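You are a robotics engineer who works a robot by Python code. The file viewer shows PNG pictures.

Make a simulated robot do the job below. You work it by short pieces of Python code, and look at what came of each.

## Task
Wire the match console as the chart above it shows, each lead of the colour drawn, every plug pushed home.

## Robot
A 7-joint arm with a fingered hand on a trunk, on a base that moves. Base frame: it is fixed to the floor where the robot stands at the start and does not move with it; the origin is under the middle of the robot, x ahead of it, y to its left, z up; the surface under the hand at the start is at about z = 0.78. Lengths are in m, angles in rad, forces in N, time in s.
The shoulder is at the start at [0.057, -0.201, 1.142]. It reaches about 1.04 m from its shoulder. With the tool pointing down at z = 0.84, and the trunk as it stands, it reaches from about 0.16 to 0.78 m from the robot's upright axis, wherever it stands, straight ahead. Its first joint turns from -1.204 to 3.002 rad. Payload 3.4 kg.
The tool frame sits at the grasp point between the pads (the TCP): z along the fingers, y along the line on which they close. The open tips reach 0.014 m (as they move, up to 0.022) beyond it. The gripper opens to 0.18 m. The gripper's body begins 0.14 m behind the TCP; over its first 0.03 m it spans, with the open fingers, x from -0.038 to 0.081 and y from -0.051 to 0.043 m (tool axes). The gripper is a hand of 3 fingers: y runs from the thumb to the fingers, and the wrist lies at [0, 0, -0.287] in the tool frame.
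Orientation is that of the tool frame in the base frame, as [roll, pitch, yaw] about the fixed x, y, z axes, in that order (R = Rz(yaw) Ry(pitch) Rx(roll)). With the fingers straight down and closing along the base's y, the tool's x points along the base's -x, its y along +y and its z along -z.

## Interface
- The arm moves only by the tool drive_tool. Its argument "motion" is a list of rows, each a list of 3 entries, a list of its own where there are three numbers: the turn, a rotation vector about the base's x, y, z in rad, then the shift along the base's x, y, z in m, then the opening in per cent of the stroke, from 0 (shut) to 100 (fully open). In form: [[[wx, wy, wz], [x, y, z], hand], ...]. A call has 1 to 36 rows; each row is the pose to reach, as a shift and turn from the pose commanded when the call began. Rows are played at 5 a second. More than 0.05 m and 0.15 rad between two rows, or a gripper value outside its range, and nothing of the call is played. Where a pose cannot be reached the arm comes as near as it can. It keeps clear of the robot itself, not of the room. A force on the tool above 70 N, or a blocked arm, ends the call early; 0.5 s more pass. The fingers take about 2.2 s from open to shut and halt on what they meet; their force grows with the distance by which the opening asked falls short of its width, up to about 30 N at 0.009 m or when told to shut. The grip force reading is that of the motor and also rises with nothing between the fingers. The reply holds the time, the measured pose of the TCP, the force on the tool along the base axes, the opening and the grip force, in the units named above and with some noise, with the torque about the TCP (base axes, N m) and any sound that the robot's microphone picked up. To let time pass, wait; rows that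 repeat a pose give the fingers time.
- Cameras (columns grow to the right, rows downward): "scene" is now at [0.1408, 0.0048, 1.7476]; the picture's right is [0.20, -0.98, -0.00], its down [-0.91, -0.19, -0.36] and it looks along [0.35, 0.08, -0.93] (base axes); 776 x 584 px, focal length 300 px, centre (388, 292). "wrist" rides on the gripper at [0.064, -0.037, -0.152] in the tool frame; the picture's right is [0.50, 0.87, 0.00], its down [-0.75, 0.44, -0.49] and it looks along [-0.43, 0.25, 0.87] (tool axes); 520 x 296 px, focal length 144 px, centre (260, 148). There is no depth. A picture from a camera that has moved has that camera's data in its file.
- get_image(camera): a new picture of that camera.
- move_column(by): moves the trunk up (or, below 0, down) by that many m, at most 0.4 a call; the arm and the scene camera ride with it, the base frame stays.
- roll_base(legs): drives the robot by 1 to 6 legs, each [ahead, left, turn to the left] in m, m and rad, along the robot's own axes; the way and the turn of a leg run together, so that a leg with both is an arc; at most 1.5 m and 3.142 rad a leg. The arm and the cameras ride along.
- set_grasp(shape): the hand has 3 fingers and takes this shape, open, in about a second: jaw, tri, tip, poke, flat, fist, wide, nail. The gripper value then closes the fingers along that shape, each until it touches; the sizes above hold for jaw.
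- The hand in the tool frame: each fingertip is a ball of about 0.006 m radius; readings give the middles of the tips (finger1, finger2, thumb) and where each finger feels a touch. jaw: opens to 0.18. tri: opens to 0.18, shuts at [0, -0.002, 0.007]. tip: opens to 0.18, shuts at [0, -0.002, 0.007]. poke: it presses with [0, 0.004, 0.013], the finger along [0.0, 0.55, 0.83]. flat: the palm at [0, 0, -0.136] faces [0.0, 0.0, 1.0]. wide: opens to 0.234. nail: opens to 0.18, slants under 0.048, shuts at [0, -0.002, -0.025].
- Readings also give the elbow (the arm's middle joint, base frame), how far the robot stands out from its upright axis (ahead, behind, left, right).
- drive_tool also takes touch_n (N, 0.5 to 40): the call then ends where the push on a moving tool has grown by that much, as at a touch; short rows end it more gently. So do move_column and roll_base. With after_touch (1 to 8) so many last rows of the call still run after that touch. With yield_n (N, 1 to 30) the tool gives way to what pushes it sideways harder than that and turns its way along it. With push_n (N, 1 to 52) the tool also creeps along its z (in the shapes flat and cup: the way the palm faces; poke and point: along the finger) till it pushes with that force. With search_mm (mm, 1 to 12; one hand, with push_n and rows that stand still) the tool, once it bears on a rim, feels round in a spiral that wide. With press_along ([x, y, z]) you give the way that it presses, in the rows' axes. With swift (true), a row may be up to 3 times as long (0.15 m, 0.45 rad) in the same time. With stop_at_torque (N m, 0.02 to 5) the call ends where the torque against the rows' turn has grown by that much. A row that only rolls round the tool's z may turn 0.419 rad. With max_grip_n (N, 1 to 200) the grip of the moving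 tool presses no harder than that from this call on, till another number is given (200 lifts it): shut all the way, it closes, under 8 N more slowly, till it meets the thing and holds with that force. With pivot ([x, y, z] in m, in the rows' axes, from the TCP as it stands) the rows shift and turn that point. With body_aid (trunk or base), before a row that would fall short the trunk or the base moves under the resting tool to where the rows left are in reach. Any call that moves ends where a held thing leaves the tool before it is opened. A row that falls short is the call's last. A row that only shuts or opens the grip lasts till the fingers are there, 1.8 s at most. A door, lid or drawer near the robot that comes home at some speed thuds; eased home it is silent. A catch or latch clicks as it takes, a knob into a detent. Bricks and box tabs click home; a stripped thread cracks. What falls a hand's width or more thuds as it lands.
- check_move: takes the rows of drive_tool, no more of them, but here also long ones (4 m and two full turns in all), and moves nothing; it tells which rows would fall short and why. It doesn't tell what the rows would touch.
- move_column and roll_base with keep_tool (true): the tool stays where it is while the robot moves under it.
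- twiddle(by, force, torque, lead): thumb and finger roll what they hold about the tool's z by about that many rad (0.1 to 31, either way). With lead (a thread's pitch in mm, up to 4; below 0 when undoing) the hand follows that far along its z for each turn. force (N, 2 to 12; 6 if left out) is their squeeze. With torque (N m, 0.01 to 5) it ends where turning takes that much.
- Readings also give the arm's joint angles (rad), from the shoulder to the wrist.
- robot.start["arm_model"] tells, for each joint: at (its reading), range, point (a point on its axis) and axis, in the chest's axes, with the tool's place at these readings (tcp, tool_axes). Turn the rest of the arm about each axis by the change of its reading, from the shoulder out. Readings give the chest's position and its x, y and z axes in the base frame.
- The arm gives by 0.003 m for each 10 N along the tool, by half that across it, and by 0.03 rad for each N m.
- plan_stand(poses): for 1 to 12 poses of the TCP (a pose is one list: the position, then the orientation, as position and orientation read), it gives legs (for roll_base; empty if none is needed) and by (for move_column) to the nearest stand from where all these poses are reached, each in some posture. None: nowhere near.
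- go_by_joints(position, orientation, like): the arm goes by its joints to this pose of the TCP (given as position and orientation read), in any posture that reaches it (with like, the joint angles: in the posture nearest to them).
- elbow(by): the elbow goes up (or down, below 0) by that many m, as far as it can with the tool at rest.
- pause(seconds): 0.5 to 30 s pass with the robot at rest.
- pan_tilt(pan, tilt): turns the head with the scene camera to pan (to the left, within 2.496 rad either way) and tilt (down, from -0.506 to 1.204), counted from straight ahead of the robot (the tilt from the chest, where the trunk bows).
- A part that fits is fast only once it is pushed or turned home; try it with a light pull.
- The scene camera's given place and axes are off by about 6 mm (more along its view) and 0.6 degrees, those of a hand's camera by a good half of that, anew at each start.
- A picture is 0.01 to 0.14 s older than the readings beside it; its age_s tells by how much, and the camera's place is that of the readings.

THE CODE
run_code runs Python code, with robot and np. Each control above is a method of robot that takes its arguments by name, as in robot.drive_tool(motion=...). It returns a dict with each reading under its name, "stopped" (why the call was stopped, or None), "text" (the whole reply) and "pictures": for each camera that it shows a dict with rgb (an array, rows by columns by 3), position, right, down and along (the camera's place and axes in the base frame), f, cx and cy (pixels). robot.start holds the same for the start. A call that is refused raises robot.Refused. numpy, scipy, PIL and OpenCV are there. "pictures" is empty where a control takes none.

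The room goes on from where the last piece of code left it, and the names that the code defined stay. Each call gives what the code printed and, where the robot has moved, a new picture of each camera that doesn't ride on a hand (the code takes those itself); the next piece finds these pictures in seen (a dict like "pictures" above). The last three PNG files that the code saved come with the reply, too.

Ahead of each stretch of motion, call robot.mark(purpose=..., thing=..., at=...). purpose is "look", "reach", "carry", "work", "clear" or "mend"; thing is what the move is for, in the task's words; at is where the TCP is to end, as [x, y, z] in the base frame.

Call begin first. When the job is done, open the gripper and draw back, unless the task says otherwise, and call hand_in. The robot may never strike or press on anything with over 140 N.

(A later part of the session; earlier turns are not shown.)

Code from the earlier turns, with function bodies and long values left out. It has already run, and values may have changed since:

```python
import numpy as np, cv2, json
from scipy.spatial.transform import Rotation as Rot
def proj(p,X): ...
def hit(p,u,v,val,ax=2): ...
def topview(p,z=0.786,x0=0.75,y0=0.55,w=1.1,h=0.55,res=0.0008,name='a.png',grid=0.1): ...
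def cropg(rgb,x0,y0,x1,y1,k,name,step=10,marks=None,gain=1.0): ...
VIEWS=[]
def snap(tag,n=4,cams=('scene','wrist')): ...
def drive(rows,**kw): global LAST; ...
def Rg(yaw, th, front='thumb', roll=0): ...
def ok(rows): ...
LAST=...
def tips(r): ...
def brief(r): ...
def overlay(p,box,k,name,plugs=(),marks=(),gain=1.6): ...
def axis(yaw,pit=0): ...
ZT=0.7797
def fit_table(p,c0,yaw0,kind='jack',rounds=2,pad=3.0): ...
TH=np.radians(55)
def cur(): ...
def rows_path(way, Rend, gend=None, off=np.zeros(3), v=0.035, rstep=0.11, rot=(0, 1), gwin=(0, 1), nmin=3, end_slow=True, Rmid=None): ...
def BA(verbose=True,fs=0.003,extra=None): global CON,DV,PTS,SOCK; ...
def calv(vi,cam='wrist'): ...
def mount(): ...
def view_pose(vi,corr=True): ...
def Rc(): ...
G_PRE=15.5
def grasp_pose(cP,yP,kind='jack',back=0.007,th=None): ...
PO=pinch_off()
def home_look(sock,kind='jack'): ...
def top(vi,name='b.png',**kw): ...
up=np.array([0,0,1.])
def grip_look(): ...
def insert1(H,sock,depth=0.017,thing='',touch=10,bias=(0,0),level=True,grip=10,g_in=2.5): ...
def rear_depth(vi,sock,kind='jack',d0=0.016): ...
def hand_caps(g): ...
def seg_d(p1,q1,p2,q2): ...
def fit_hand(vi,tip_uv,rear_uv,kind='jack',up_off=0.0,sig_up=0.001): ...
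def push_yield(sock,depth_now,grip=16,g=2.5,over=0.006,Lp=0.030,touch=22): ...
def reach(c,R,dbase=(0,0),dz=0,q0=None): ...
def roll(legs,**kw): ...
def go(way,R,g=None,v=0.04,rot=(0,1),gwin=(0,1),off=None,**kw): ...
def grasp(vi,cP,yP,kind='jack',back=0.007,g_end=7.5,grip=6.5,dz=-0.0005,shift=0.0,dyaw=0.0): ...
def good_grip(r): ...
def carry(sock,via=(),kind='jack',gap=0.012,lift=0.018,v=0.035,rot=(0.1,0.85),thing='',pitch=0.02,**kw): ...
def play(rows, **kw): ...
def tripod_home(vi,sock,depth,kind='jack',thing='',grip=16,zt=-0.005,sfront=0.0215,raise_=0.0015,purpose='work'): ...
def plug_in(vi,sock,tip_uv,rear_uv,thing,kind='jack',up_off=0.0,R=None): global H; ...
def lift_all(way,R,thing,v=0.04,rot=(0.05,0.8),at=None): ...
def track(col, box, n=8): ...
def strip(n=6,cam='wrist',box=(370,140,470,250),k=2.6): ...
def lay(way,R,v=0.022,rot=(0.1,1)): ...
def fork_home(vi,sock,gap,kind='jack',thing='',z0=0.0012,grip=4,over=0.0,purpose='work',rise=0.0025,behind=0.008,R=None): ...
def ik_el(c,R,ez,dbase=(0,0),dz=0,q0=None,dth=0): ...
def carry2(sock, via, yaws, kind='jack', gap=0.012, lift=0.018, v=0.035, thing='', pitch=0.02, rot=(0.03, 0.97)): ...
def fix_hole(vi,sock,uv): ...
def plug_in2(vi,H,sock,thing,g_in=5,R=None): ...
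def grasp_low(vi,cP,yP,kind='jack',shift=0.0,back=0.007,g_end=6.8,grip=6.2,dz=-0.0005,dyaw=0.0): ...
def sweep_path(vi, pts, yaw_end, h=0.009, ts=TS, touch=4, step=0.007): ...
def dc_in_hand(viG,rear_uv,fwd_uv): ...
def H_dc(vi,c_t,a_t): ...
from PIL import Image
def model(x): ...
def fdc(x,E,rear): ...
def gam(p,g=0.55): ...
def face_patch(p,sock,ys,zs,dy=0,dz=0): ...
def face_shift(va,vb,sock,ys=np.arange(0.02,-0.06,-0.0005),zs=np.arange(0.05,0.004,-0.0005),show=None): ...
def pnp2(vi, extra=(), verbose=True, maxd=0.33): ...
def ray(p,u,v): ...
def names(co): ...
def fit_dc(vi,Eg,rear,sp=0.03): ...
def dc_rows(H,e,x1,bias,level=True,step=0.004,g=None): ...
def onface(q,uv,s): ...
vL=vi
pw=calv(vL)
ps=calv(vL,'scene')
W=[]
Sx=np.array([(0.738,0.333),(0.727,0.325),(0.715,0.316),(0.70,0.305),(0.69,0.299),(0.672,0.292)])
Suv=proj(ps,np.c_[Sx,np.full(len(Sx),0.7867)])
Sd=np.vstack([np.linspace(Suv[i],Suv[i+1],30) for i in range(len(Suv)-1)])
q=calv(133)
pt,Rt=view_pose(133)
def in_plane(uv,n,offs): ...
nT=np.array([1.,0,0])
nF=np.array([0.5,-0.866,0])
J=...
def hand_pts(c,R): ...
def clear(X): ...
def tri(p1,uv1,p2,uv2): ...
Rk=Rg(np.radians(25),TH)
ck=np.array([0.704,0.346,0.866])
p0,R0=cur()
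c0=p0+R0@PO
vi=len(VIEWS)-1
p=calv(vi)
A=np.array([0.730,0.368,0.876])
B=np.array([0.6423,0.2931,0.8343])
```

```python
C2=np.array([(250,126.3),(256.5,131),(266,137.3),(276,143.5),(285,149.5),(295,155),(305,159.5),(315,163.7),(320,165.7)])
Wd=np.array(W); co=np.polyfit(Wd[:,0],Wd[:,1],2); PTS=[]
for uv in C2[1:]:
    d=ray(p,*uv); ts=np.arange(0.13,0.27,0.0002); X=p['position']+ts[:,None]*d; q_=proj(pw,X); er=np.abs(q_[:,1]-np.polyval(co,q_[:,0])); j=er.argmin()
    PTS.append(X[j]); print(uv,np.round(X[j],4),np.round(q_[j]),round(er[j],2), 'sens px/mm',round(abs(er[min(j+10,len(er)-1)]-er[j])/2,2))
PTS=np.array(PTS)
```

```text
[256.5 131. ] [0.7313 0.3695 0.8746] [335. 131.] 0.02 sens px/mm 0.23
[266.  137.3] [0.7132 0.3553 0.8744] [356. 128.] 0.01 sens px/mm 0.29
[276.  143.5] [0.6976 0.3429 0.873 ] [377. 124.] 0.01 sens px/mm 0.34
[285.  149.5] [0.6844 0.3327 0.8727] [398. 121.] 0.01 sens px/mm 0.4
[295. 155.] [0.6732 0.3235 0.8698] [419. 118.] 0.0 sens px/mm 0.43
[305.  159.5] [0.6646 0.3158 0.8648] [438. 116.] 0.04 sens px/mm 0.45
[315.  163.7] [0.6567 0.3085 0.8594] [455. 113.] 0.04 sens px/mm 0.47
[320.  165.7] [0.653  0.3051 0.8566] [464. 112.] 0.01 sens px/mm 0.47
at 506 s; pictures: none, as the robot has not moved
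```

```python
pt,Rv=view_pose(vi); Rk=Rg(np.radians(28),TH); ck=np.array([0.7075,0.3508,0.8655])
w=Rot.from_matrix(Rk@Rv.T).as_rotvec(); d=(ck-Rk@PO)-pt; print(d)
dxy=d*[1,1,0]; rows=[[w*0.5,dxy*0.6+up*d[2]*0.25,15.5],[w,dxy+up*d[2]*0.6,15.5],[w,dxy+up*d[2]*0.88,14],[w,d,11],[w,d,6],[w,d,0],[w,d,0]]
if ok(rows):
    r=drive(rows,max_grip_n=6); brief(r)
    v=snap('cordgrip',3,cams=('wrist',)); vi=len(VIEWS)-1; p=calv(vi)
    cropg(gam(p,0.7),200,90,320,180,10,'a.png',gain=1.0,step=10)
```

```text
[ 0.005   0.0058 -0.0259]
t 509.2 pos [0.7061, 0.3488, 0.8769] F [-0.5, 0.2, 0.0] T [0.01, 0.01, -0.02] w 0.0 ff 5.8
  tips(tool) [[0.0043, 0.0025, 0.0081], [-0.0065, 0.0045, 0.0085], [-0.0004, -0.0087, 0.0088]] q [1.653, 0.475, -1.7, 1.536, -2.346, 0.696, 0.969]
  > mean force: [-0.12, -0.18, 0.02]
at 509 s; pictures: scene, a.png
```

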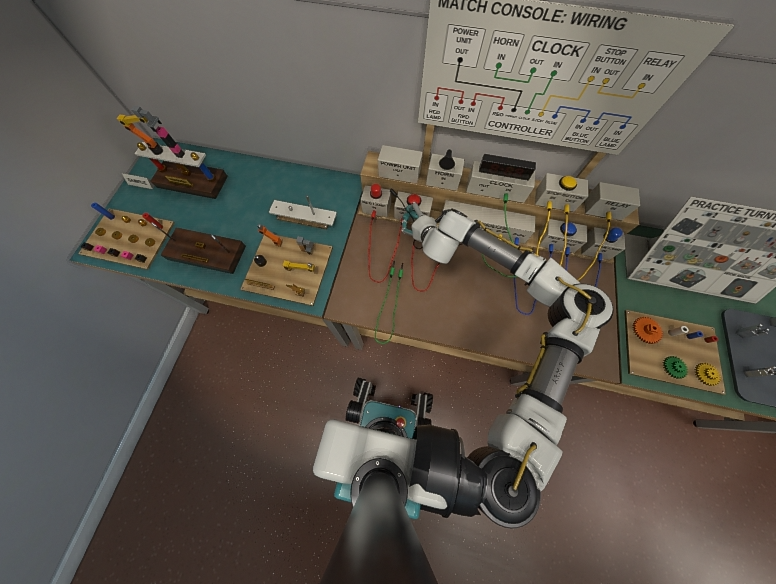

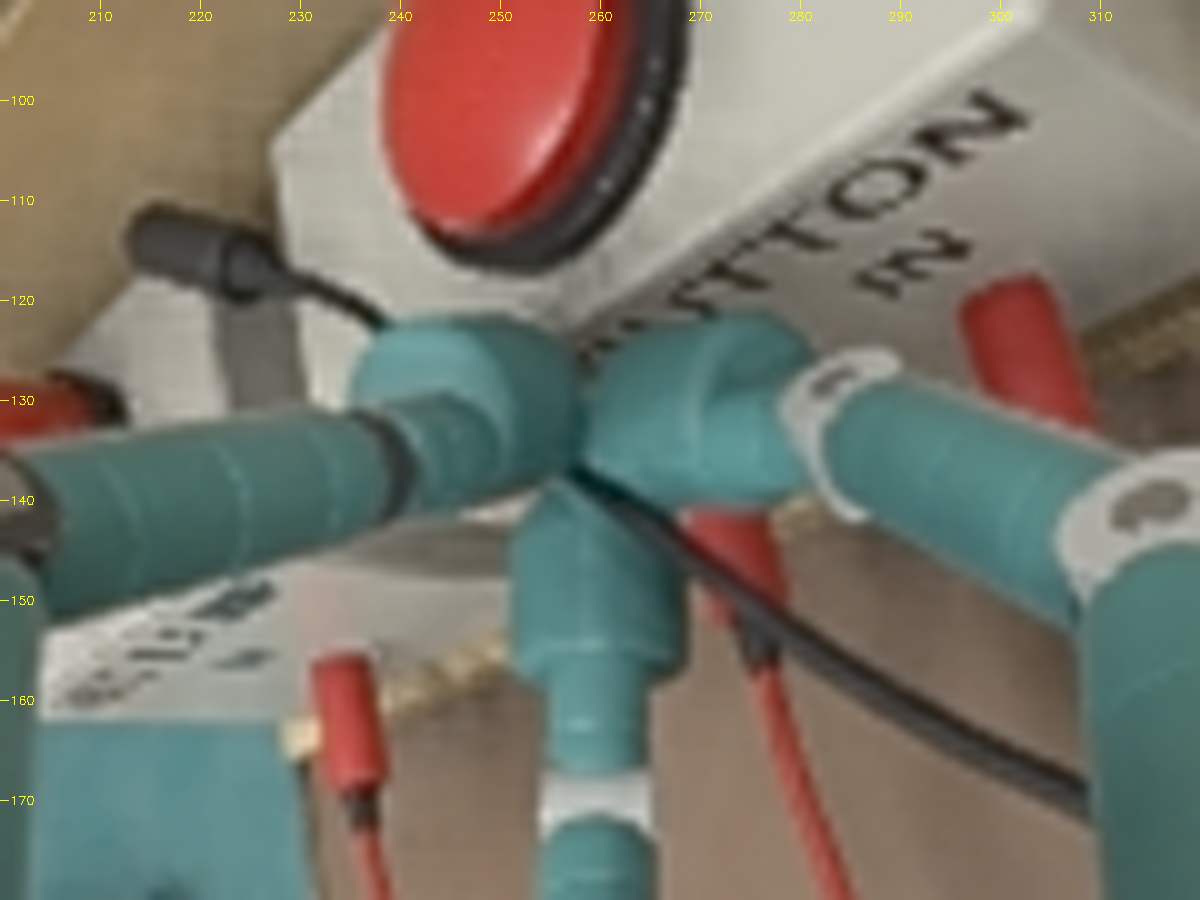

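```python
offc=np.array([0,0.0,0.008]); p0,R0=cur(); c0=p0+R0@offc; print(c0)
rows=rows_path([c0+[-0.004,-0.004,0.022],[0.694,0.337,0.925],[0.678,0.318,0.955]],R0,off=offc,v=0.02); print(len(rows))
if ok(rows):
    robot.mark(purpose='mend',thing='black lead, fallen plug',at=list(map(float,np.array([0.678,0.318,0.955])-R0@offc)))
    r=drive(rows,max_grip_n=6); brief(r)
    v=snap('cordlift',3,cams=('wrist','scene')); vi=len(VIEWS)-1; pnp2(vi); p=calv(vi)
    Image.fromarray(np.clip(p['rgb']*1.3,0,255).astype(np.uint8)).resize((1560,888),Image.LANCZOS).save('a.png')
    cropg(gam(calv(vi,'scene'),0.7),360,170,500,290,9,'b.png',gain=1.0,step=10)
```

```text
[0.7119 0.3519 0.8723]
7
t 511.4 pos [0.6705, 0.3156, 0.96] F [0.1, -0.3, -0.3] T [0.0, -0.02, 0.0] w 0.0 ff 5.8
  tips(tool) [[0.0043, 0.0028, 0.0084], [-0.0049, 0.0047, 0.0079], [-0.0002, -0.0072, 0.0082]] q [1.791, 0.609, -1.681, 1.721, -2.206, 0.785, 0.925]
pnp2 [ 1.21 -0.24 -0.21 -0.06 -0.49  0.45] [('PWR', [0.5, -0.1], [-0.0, 0.1]), ('HORN', [1.0, -0.3], [0.1, -0.0]), ('C_RED*', [0.6, -0.2], [-0.2, -0.0])]
at 512 s; pictures: scene, a.png, b.png
```

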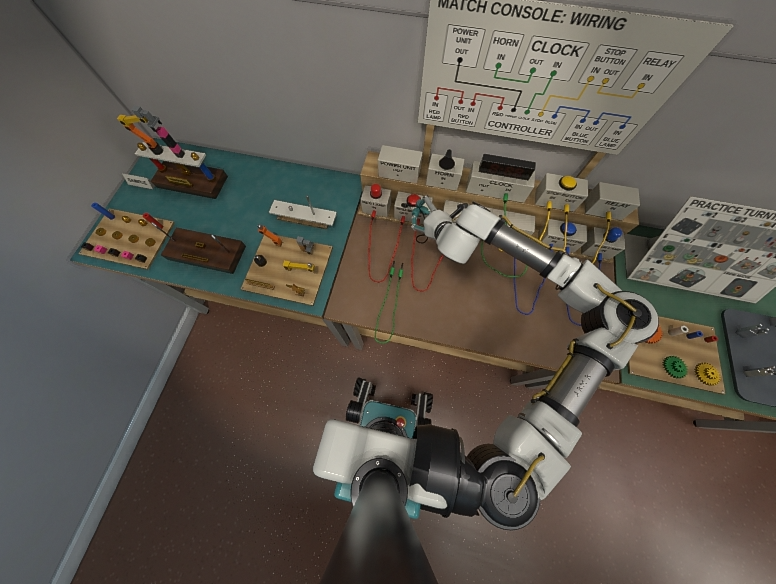

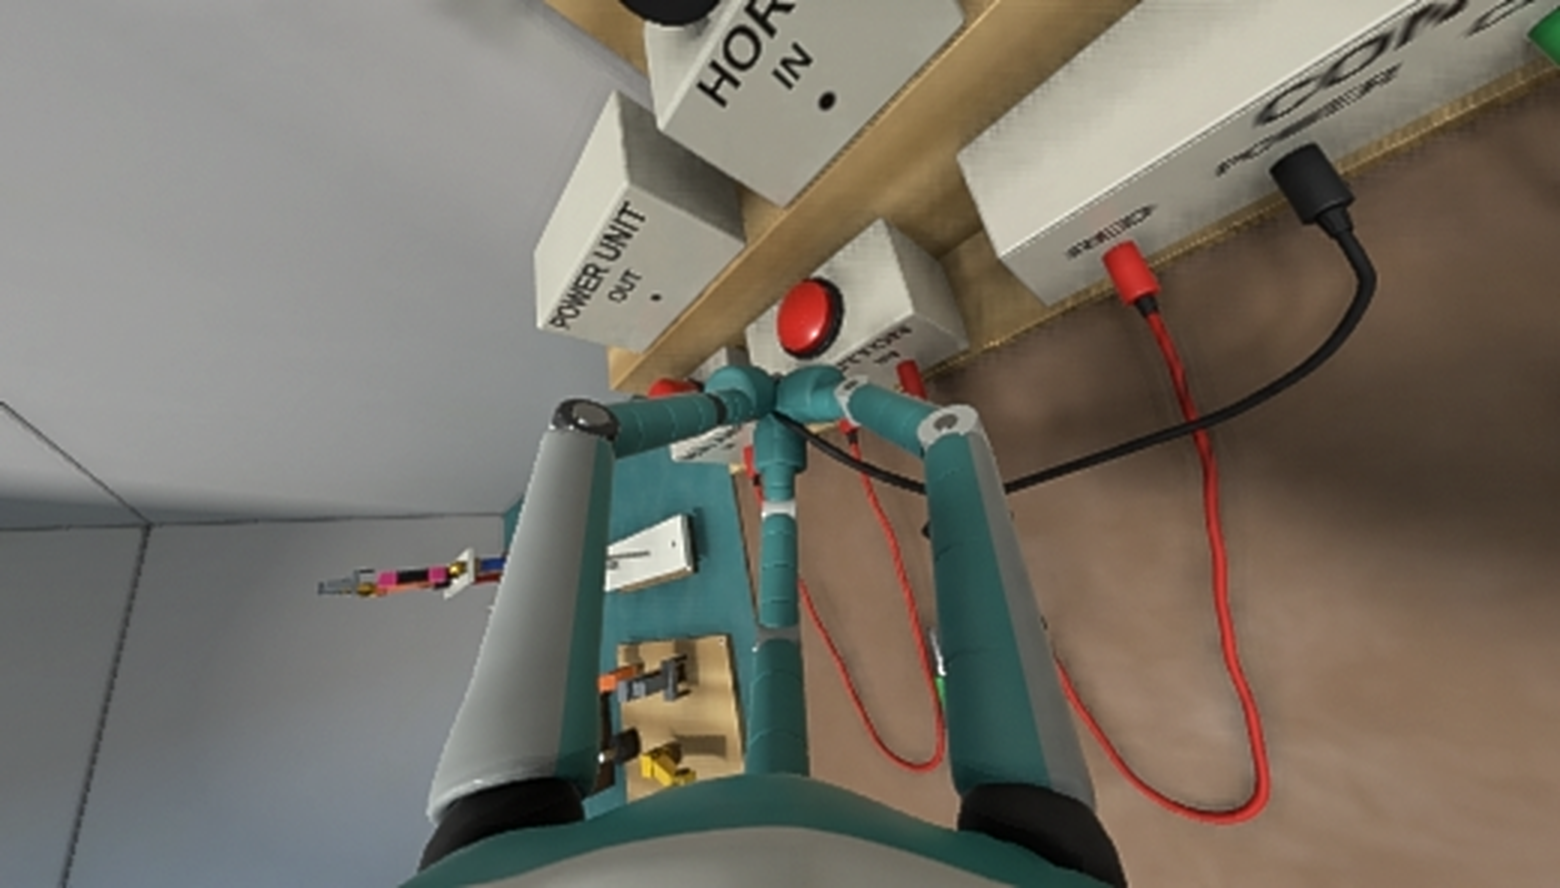

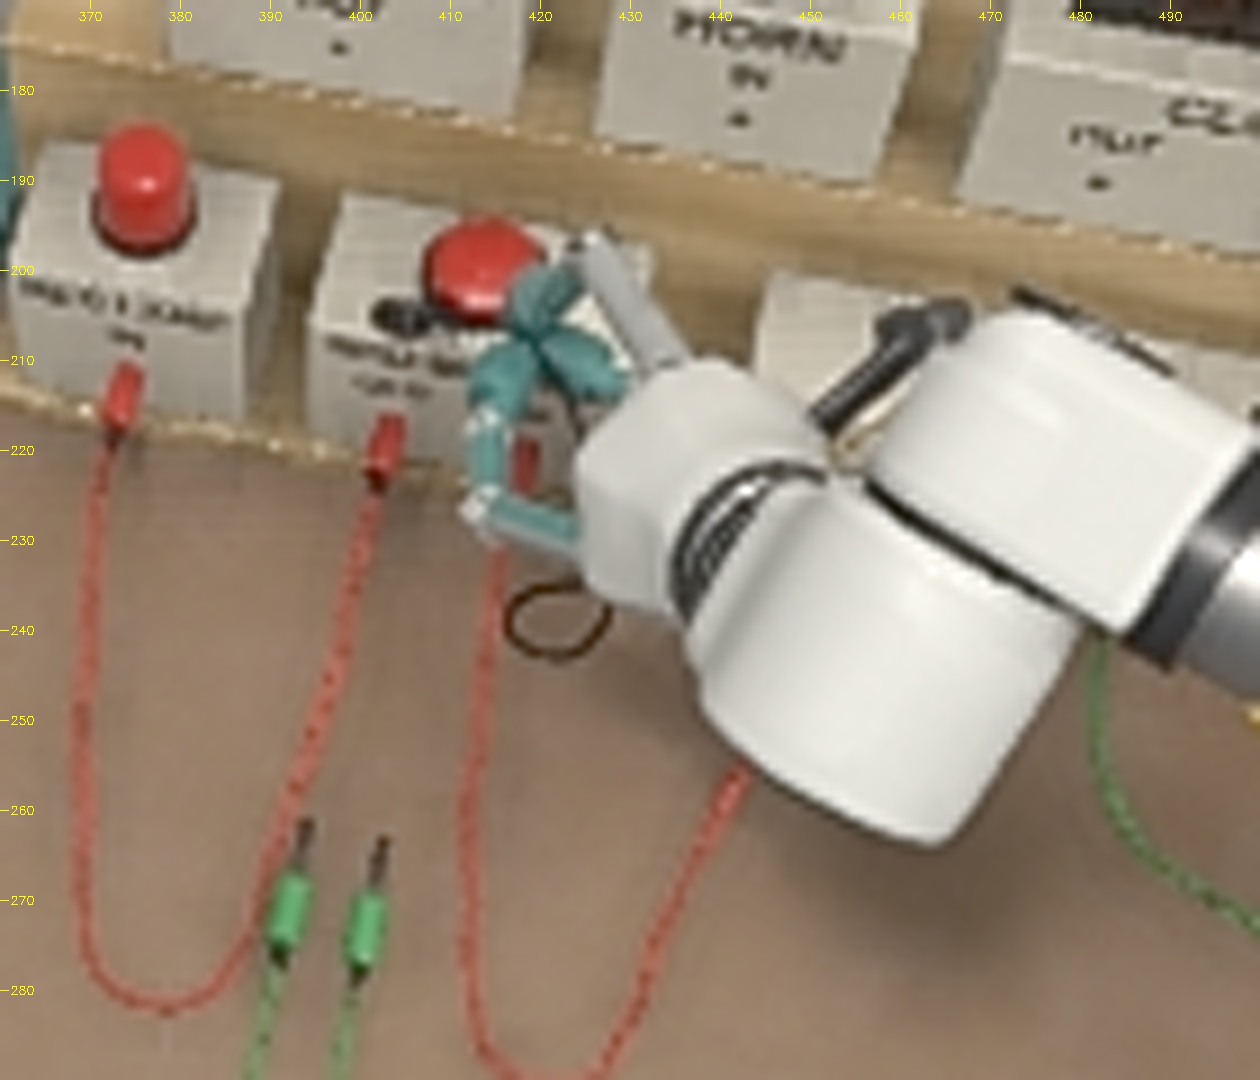

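```python
Rl=Rg(np.radians(4),TH); goal=np.array([0.477,0.236,ZT+0.021])
rows=rows_path([[0.62,0.278,0.955],[0.535,0.248,0.905],[0.497,0.24,0.85],goal],Rl,off=offc,v=0.028,rot=(0.15,0.8)); print(len(rows))
if ok(rows):
    robot.mark(purpose='mend',thing='black lead, fallen plug',at=list(map(float,goal-Rl@offc)))
    r=drive(rows,max_grip_n=5); brief(r)
    v=snap('cordlay',3,cams=('wrist','scene')); vi=len(VIEWS)-1; pnp2(vi); p=calv(vi)
    Image.fromarray(np.clip(p['rgb']*1.3,0,255).astype(np.uint8)).resize((1560,888),Image.LANCZOS).save('a.png'); top(vi,x0=0.86,h=0.66)
```

```text
13
t 514.7 pos [0.4707, 0.2358, 0.8037] F [-0.5, 0.3, -0.4] T [-0.01, 0.01, 0.01] w 0.0 ff 4.7
  tips(tool) [[0.0043, 0.0028, 0.0084], [-0.0049, 0.0047, 0.0079], [-0.0002, -0.0072, 0.0082]] q [1.557, 0.581, -1.878, 2.339, -2.857, 1.587, 1.812]
pnp2 [ 1.35  0.03 -0.81 -0.01  0.89  0.01] [('PWR', [0.5, 0.1], [-0.0, 0.1]), ('HORN', [0.6, -0.4], [0.0, -0.1])]
at 515 s; pictures: scene, a.png, b.png
```

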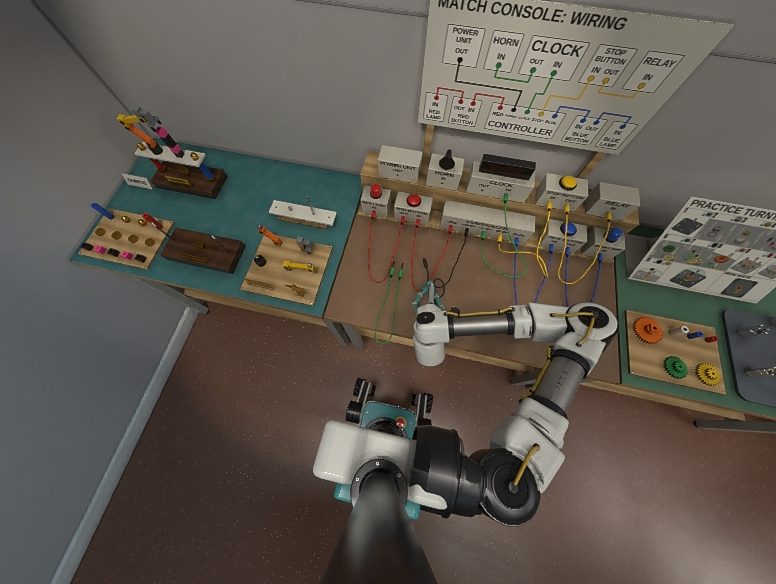

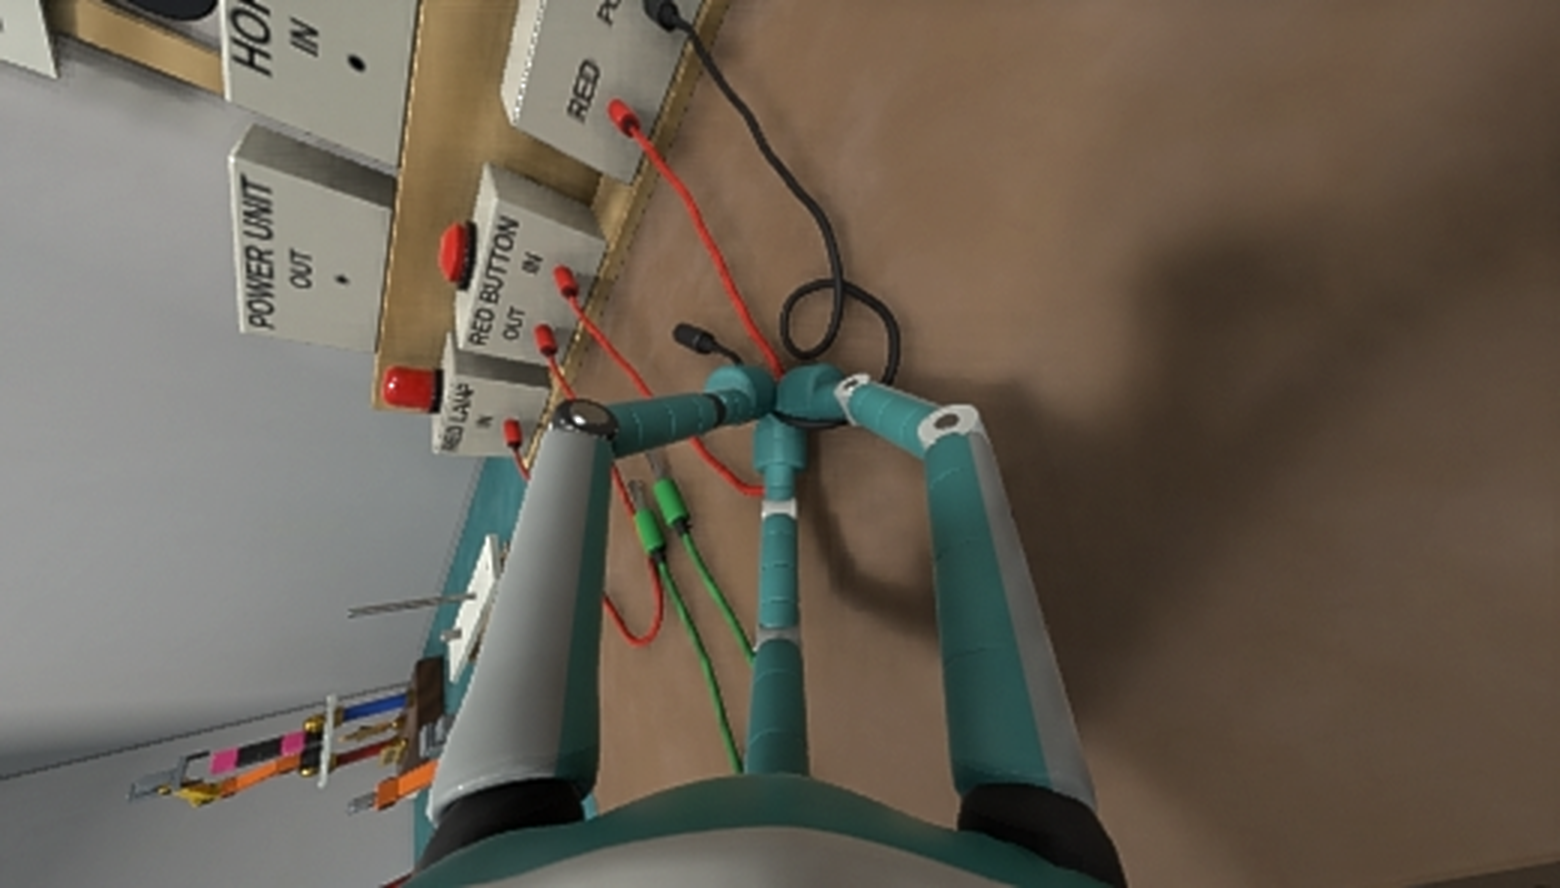

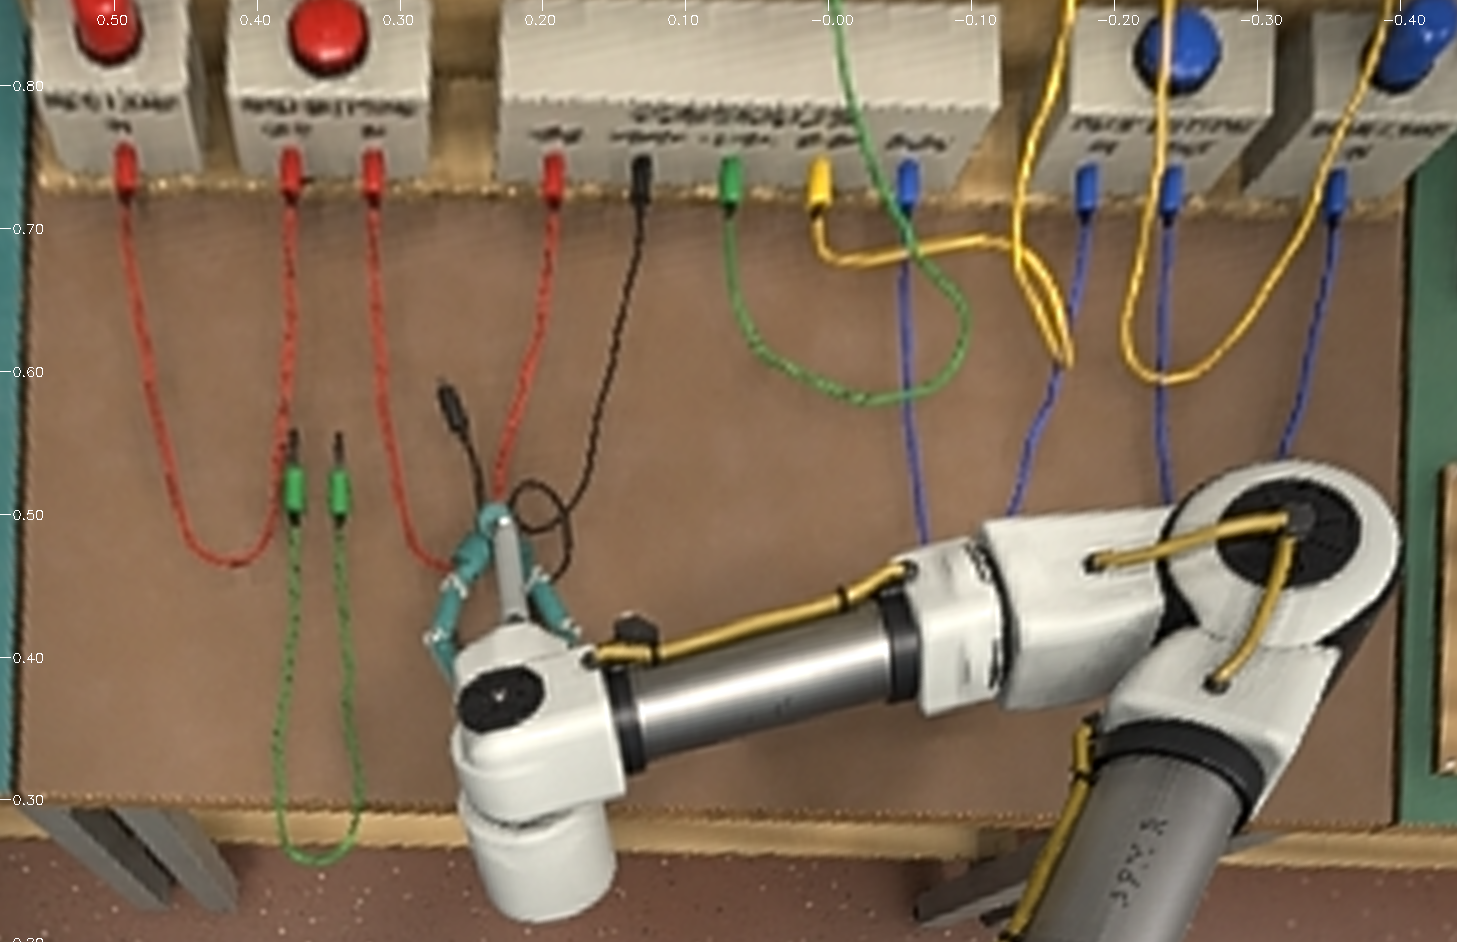

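```python
c0=hit(p,230.3,112.7,ZT+0.0062); c1=hit(p,226,111,ZT+0.0062); y0=np.arctan2(*(c1-c0)[1::-1]); print(c0,np.degrees(y0))
cP,yP,e=fit_table(p,c0,np.radians(22),'dc',rounds=3); print(cP,np.degrees(yP),e)
if np.linalg.norm(cP[:2]-[0.571,0.262])<0.012:
    cg,Rt=grasp_pose(cP,yP,'dc',0.007); p0,R0=cur(); c0=p0+R0@PO
    rows=rows_path([c0+[0.012,0.002,0.016],cg+[-0.02,-0.007,0.026],cg+up*0.013],Rt,G_PRE,off=PO,v=0.028,rot=(0.1,0.9),gwin=(-1,0))
    rows=[[np.zeros(3),up*-0.003,7],[np.zeros(3),up*-0.003,13]]+rows
    if ok(rows):
        robot.mark(purpose='reach',thing='black lead, second plug',at=list(map(float,cg-Rt@PO)))
        r=drive(rows); brief(r)
        v=snap('hov',4,cams=('wrist',)); vi=len(VIEWS)-1; pnp2(vi); p=calv(vi)
        cP1,yP1,e=fit_table(p,cP,yP,'dc',rounds=3); print(cP1,np.degrees(yP1),e)
        overlay(p,(230,105,290,165),17,'a.png',[(cP1,axis(yP1),'dc')],gain=2.0)
        q=dict(p); q['rgb']=gam(p,0.7); topview(q,name='b.png',z=ZT+0.002,x0=0.70,y0=0.36,w=0.26,h=0.26,res=0.00025)
```

```text
[0.5784 0.2661 0.7859] 23.472687103704587
[0.5754 0.2642 0.7859] 22.35376609869369 4.599425806712828
t 517.4 pos [0.569, 0.2611, 0.8106] F [-0.3, -0.6, -0.4] T [-0.02, 0.01, -0.02] w 0.029 ff 0.1
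  tips(tool) [[0.0179, 0.0099, 0.0077], [-0.0181, 0.0103, 0.0077], [-0.0002, -0.0196, 0.0076]] q [1.705, 0.679, -1.958, 2.077, -2.789, 0.935, 1.543]
pnp2 [ 0.3  -0.34 -0.31 -0.16  2.62 -0.31] [('PWR', [0.8, 0.0], [0.0, 0.0]), ('RB_IN*', [0.1, -0.0], [-0.4, 0.2]), ('C_RED*', [0.7, -0.6], [0.1, -0.2])]
[0.5864 0.2733 0.7859] 35.88680634039275 2.420555778801903
at 517 s; pictures: scene, a.png, b.png
```

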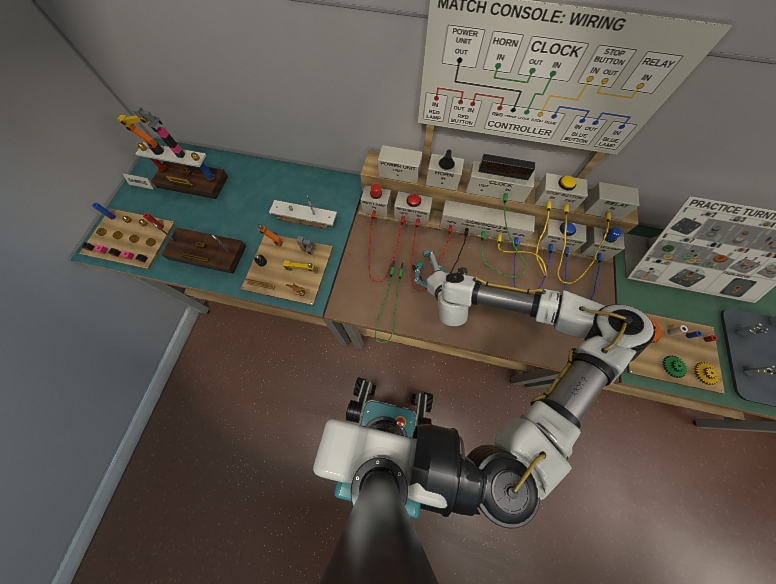

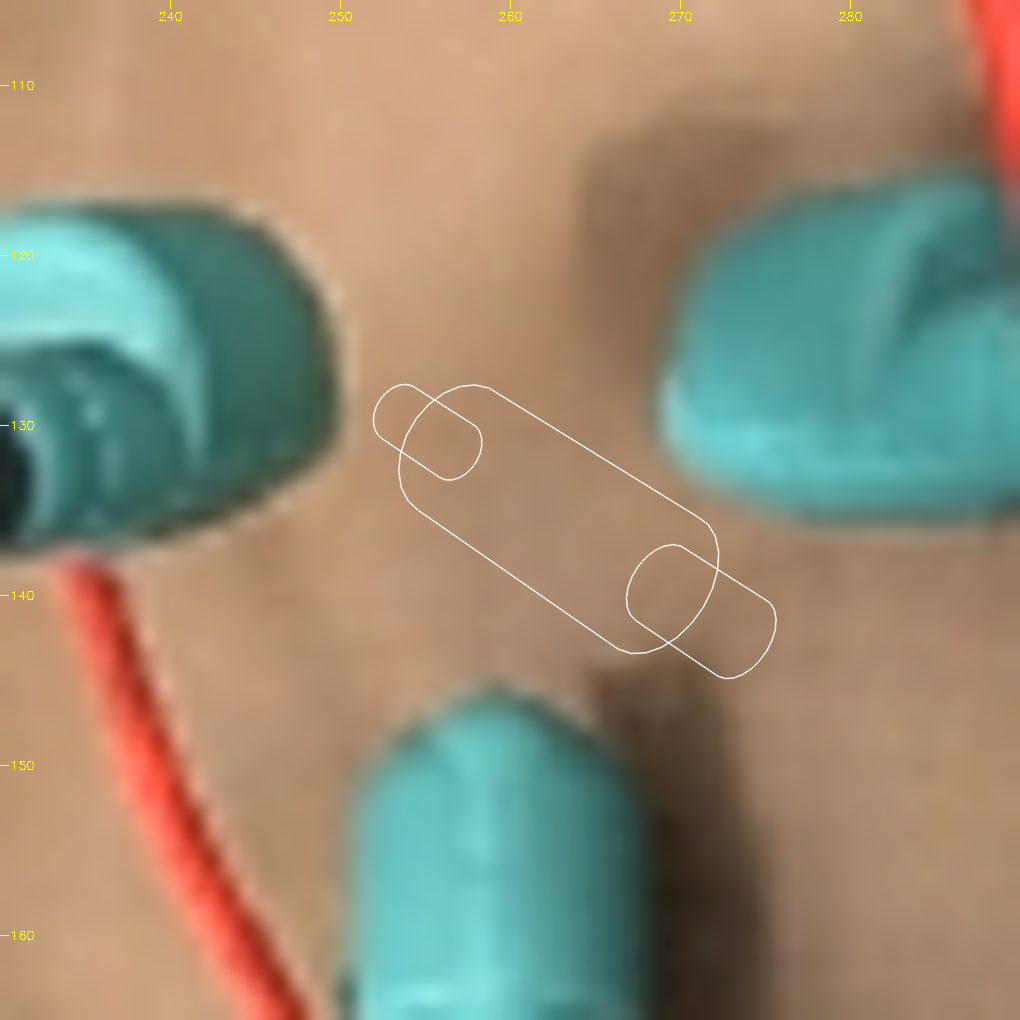

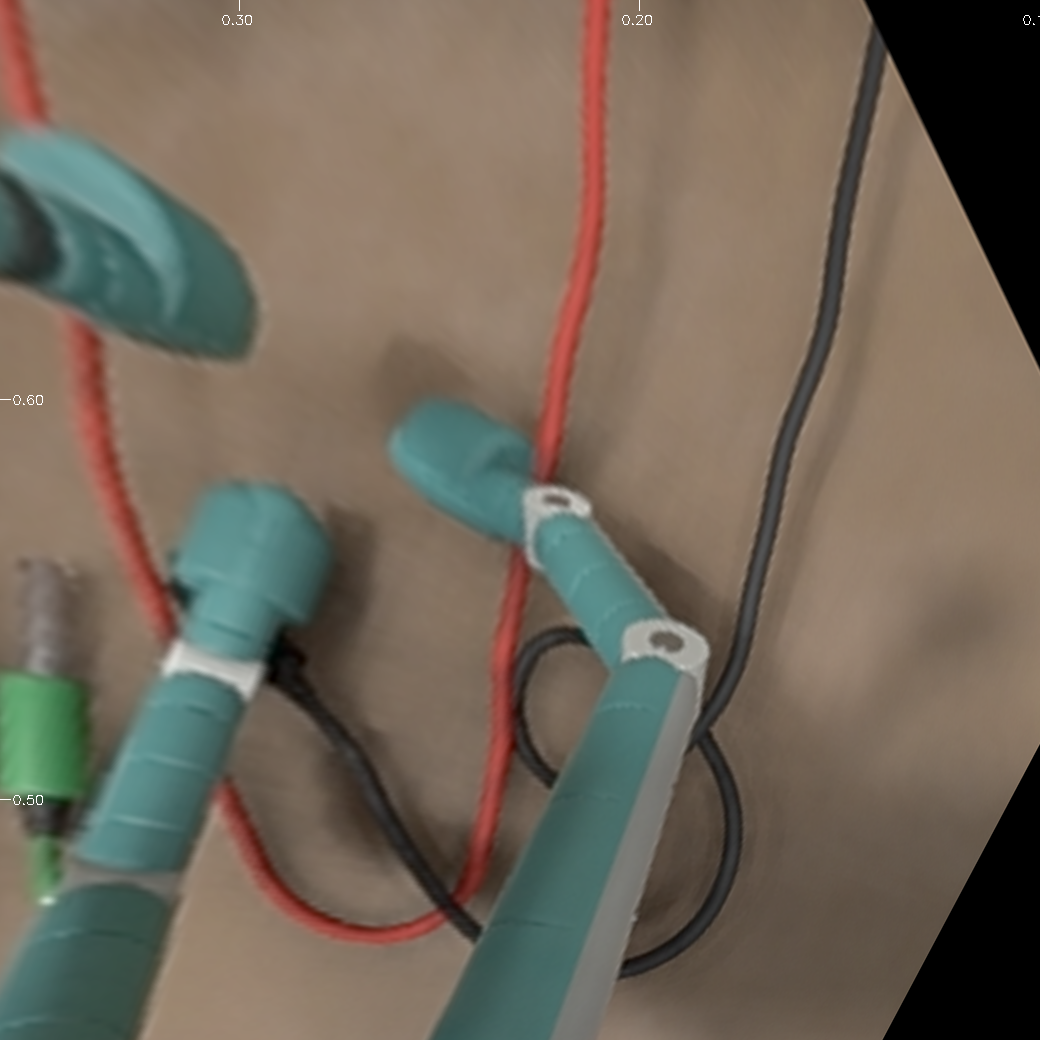

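```python
v=snap('hov',4,cams=('wrist','scene')); vi=len(VIEWS)-1; pnp2(vi); p=calv(vi)
cropg(gam(p,0.6),230,135,300,200,15,'a.png',gain=1.0,step=5); top(vi,x0=0.66,y0=0.42,w=0.32,h=0.28,res=0.0003)
print(np.round(tips(LAST)-[0,0,ZT],4))
```

```text
pnp2 [ 0.25 -0.35 -0.3  -0.19  2.69 -0.29] [('PWR', [0.8, 0.0], [0.0, 0.0]), ('RB_IN*', [0.0, 0.0], [-0.5, 0.2]), ('C_RED*', [0.7, -0.6], [0.1, -0.2])]
[[0.5765 0.2448 0.0184]
 [0.5625 0.2779 0.018 ]
 [0.585  0.268  0.0426]]
at 517 s; pictures: a.png, b.png
```

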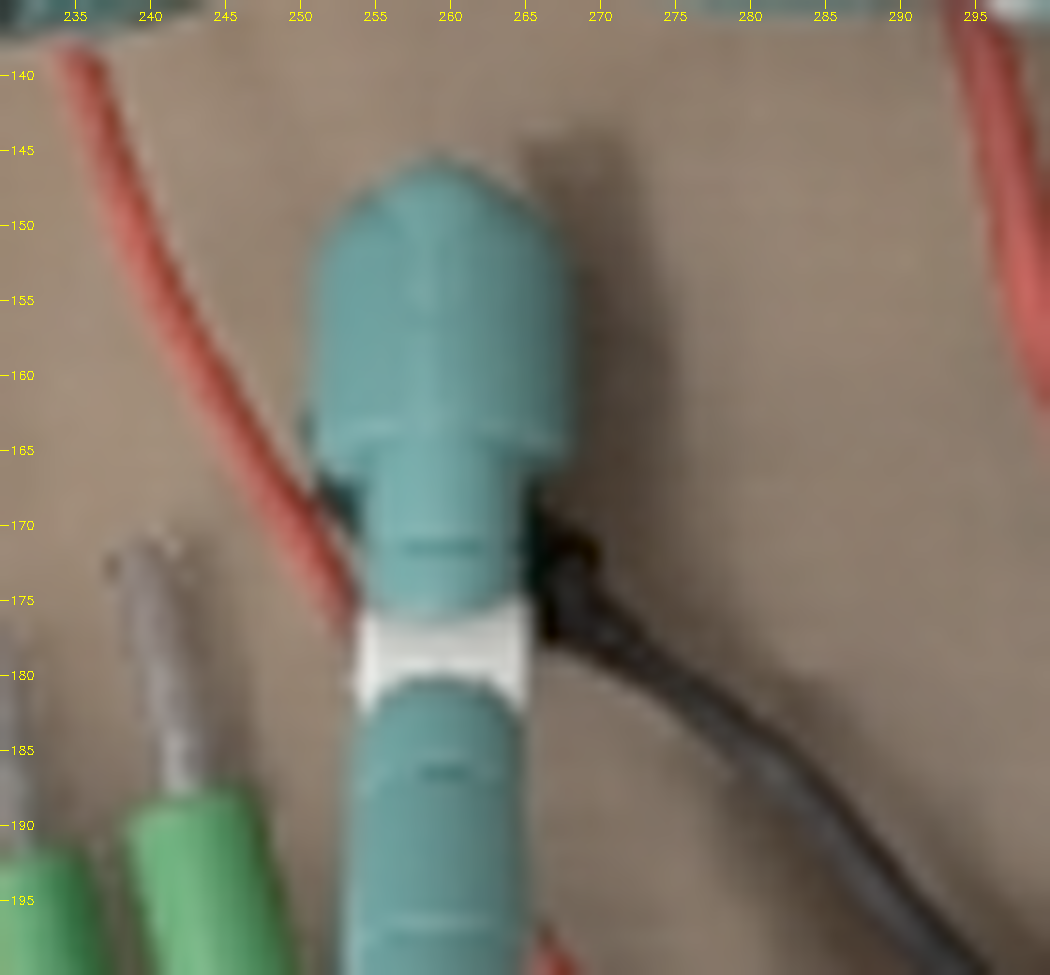

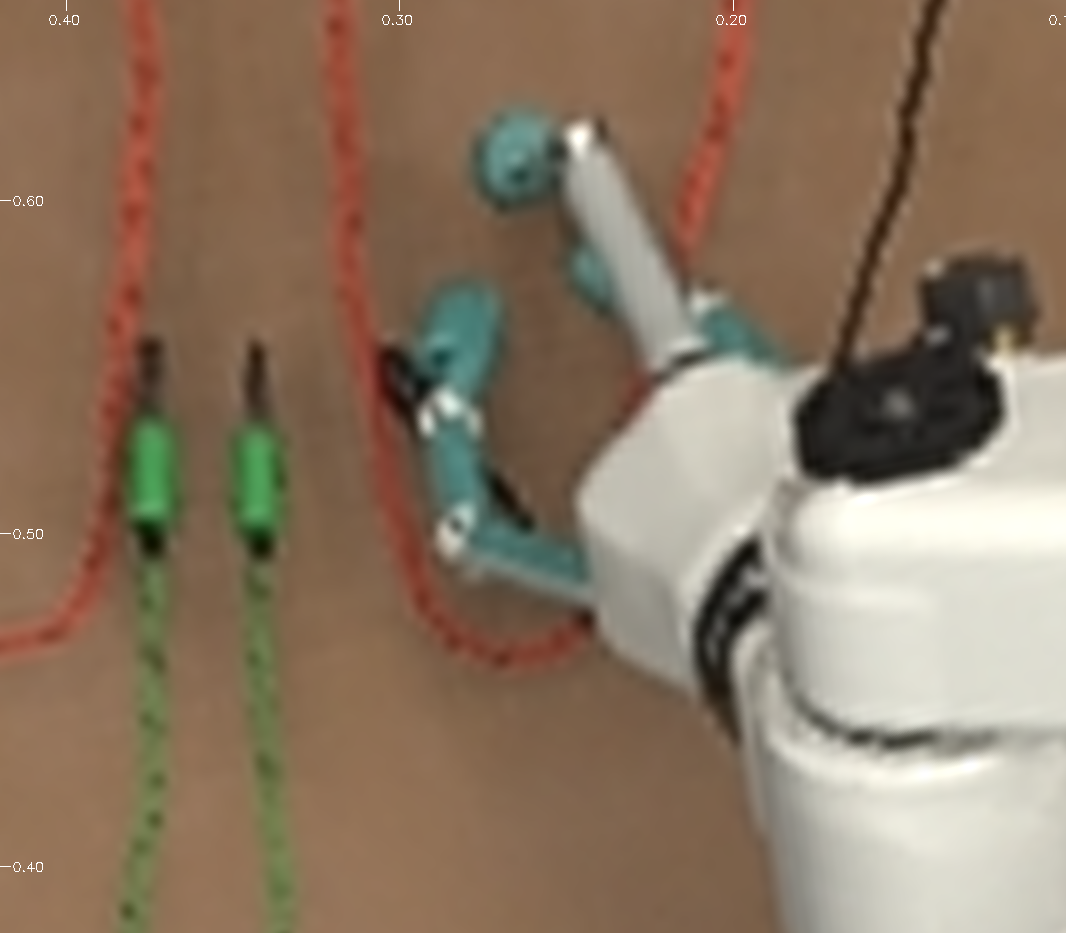

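```python
rr=hit(p,266.6,174,ZT+0.0062); nn=hit(p,253.5,165.3,ZT+0.0062); print(rr,nn,np.linalg.norm(nn-rr),np.degrees(np.arctan2(*(nn-rr)[1::-1])))
print('red',[np.round(hit(p,*uv,ZT+0.002)[:2],4).tolist() for uv in [(238,149),(244,162),(252.5,175),(266.5,198)]])
print('black',[np.round(hit(p,*uv,ZT+0.005)[:2],4).tolist() for uv in [(272,178),(279,184),(287,192),(293,199)]])
cP=rr+(nn-rr)/np.linalg.norm(nn-rr)*0.0137; yP=np.arctan2(*(nn-rr)[1::-1])
overlay(p,(230,135,300,200),15,'a.png',[(cP,axis(yP),'dc')],gain=2.0); print(cP)
```

```text
[0.5332 0.287  0.7859] [0.5539 0.307  0.7859] 0.02880425020758462 44.15838167754924
red [[0.597, 0.3382], [0.5693, 0.3309], [0.5427, 0.3189], [0.5045, 0.3033]]
black [[0.5256, 0.2809], [0.5151, 0.2729], [0.5031, 0.2651], [0.4938, 0.2602]]
[0.5431 0.2965 0.7859]
at 517 s; pictures: a.png
```

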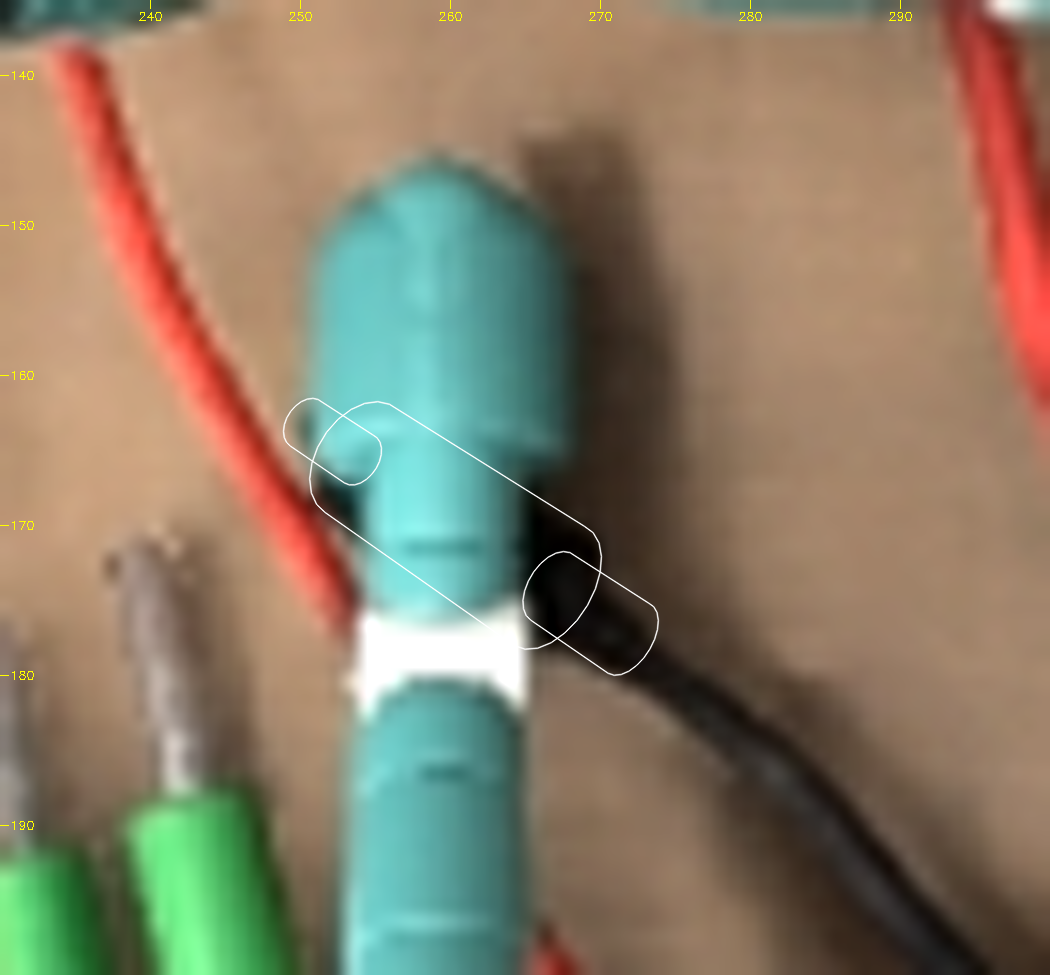

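```python
cg,Rt=grasp_pose(cP,yP,'dc',0.007); a_=axis(yP); l_=np.cross(up,a_); p0,R0=cur(); c0=p0+R0@PO
st=cg-a_*0.027-l_*0.002+up*0.016
robot.mark(purpose='reach',thing='black lead, second plug',at=list(map(float,cg-Rt@PO)))
r=go([c0*0.6+st*0.4+up*0.012-l_*0.004,st],Rt,v=0.02,rot=(0.1,1))
v=snap('hov',4,cams=('wrist',)); vi=len(VIEWS)-1; pnp2(vi); p=calv(vi)
cP1,yP1,e=fit_table(p,cP,yP,'dc',rounds=3); print(cP1,np.degrees(yP1),e)
overlay(p,(215,95,305,175),12,'a.png',[(cP1,axis(yP1),'dc')],gain=1.8)
Image.fromarray(np.clip(p['rgb']*1.3,0,255).astype(np.uint8)).resize((1560,888),Image.LANCZOS).save('b.png')
```

```text
t 519.6 pos [0.5185, 0.2698, 0.8124] F [-0.3, -0.5, -0.3] T [0.01, 0.01, 0.04] w 0.029 ff 0.1
  tips(tool) [[0.0179, 0.0099, 0.0077], [-0.0181, 0.0103, 0.0077], [-0.0002, -0.0196, 0.0076]] q [1.749, 0.86, -2.004, 2.096, -2.648, 0.489, 1.136]
pnp2 [-0.35 -0.42 -0.44  0.99 -0.52 -0.29] [('RB_IN*', [-0.4, -0.8], [-0.0, -0.0])]
[0.5417 0.2972 0.7859] 41.45658770579278 7.618215253670772
at 520 s; pictures: scene, a.png, b.png
```

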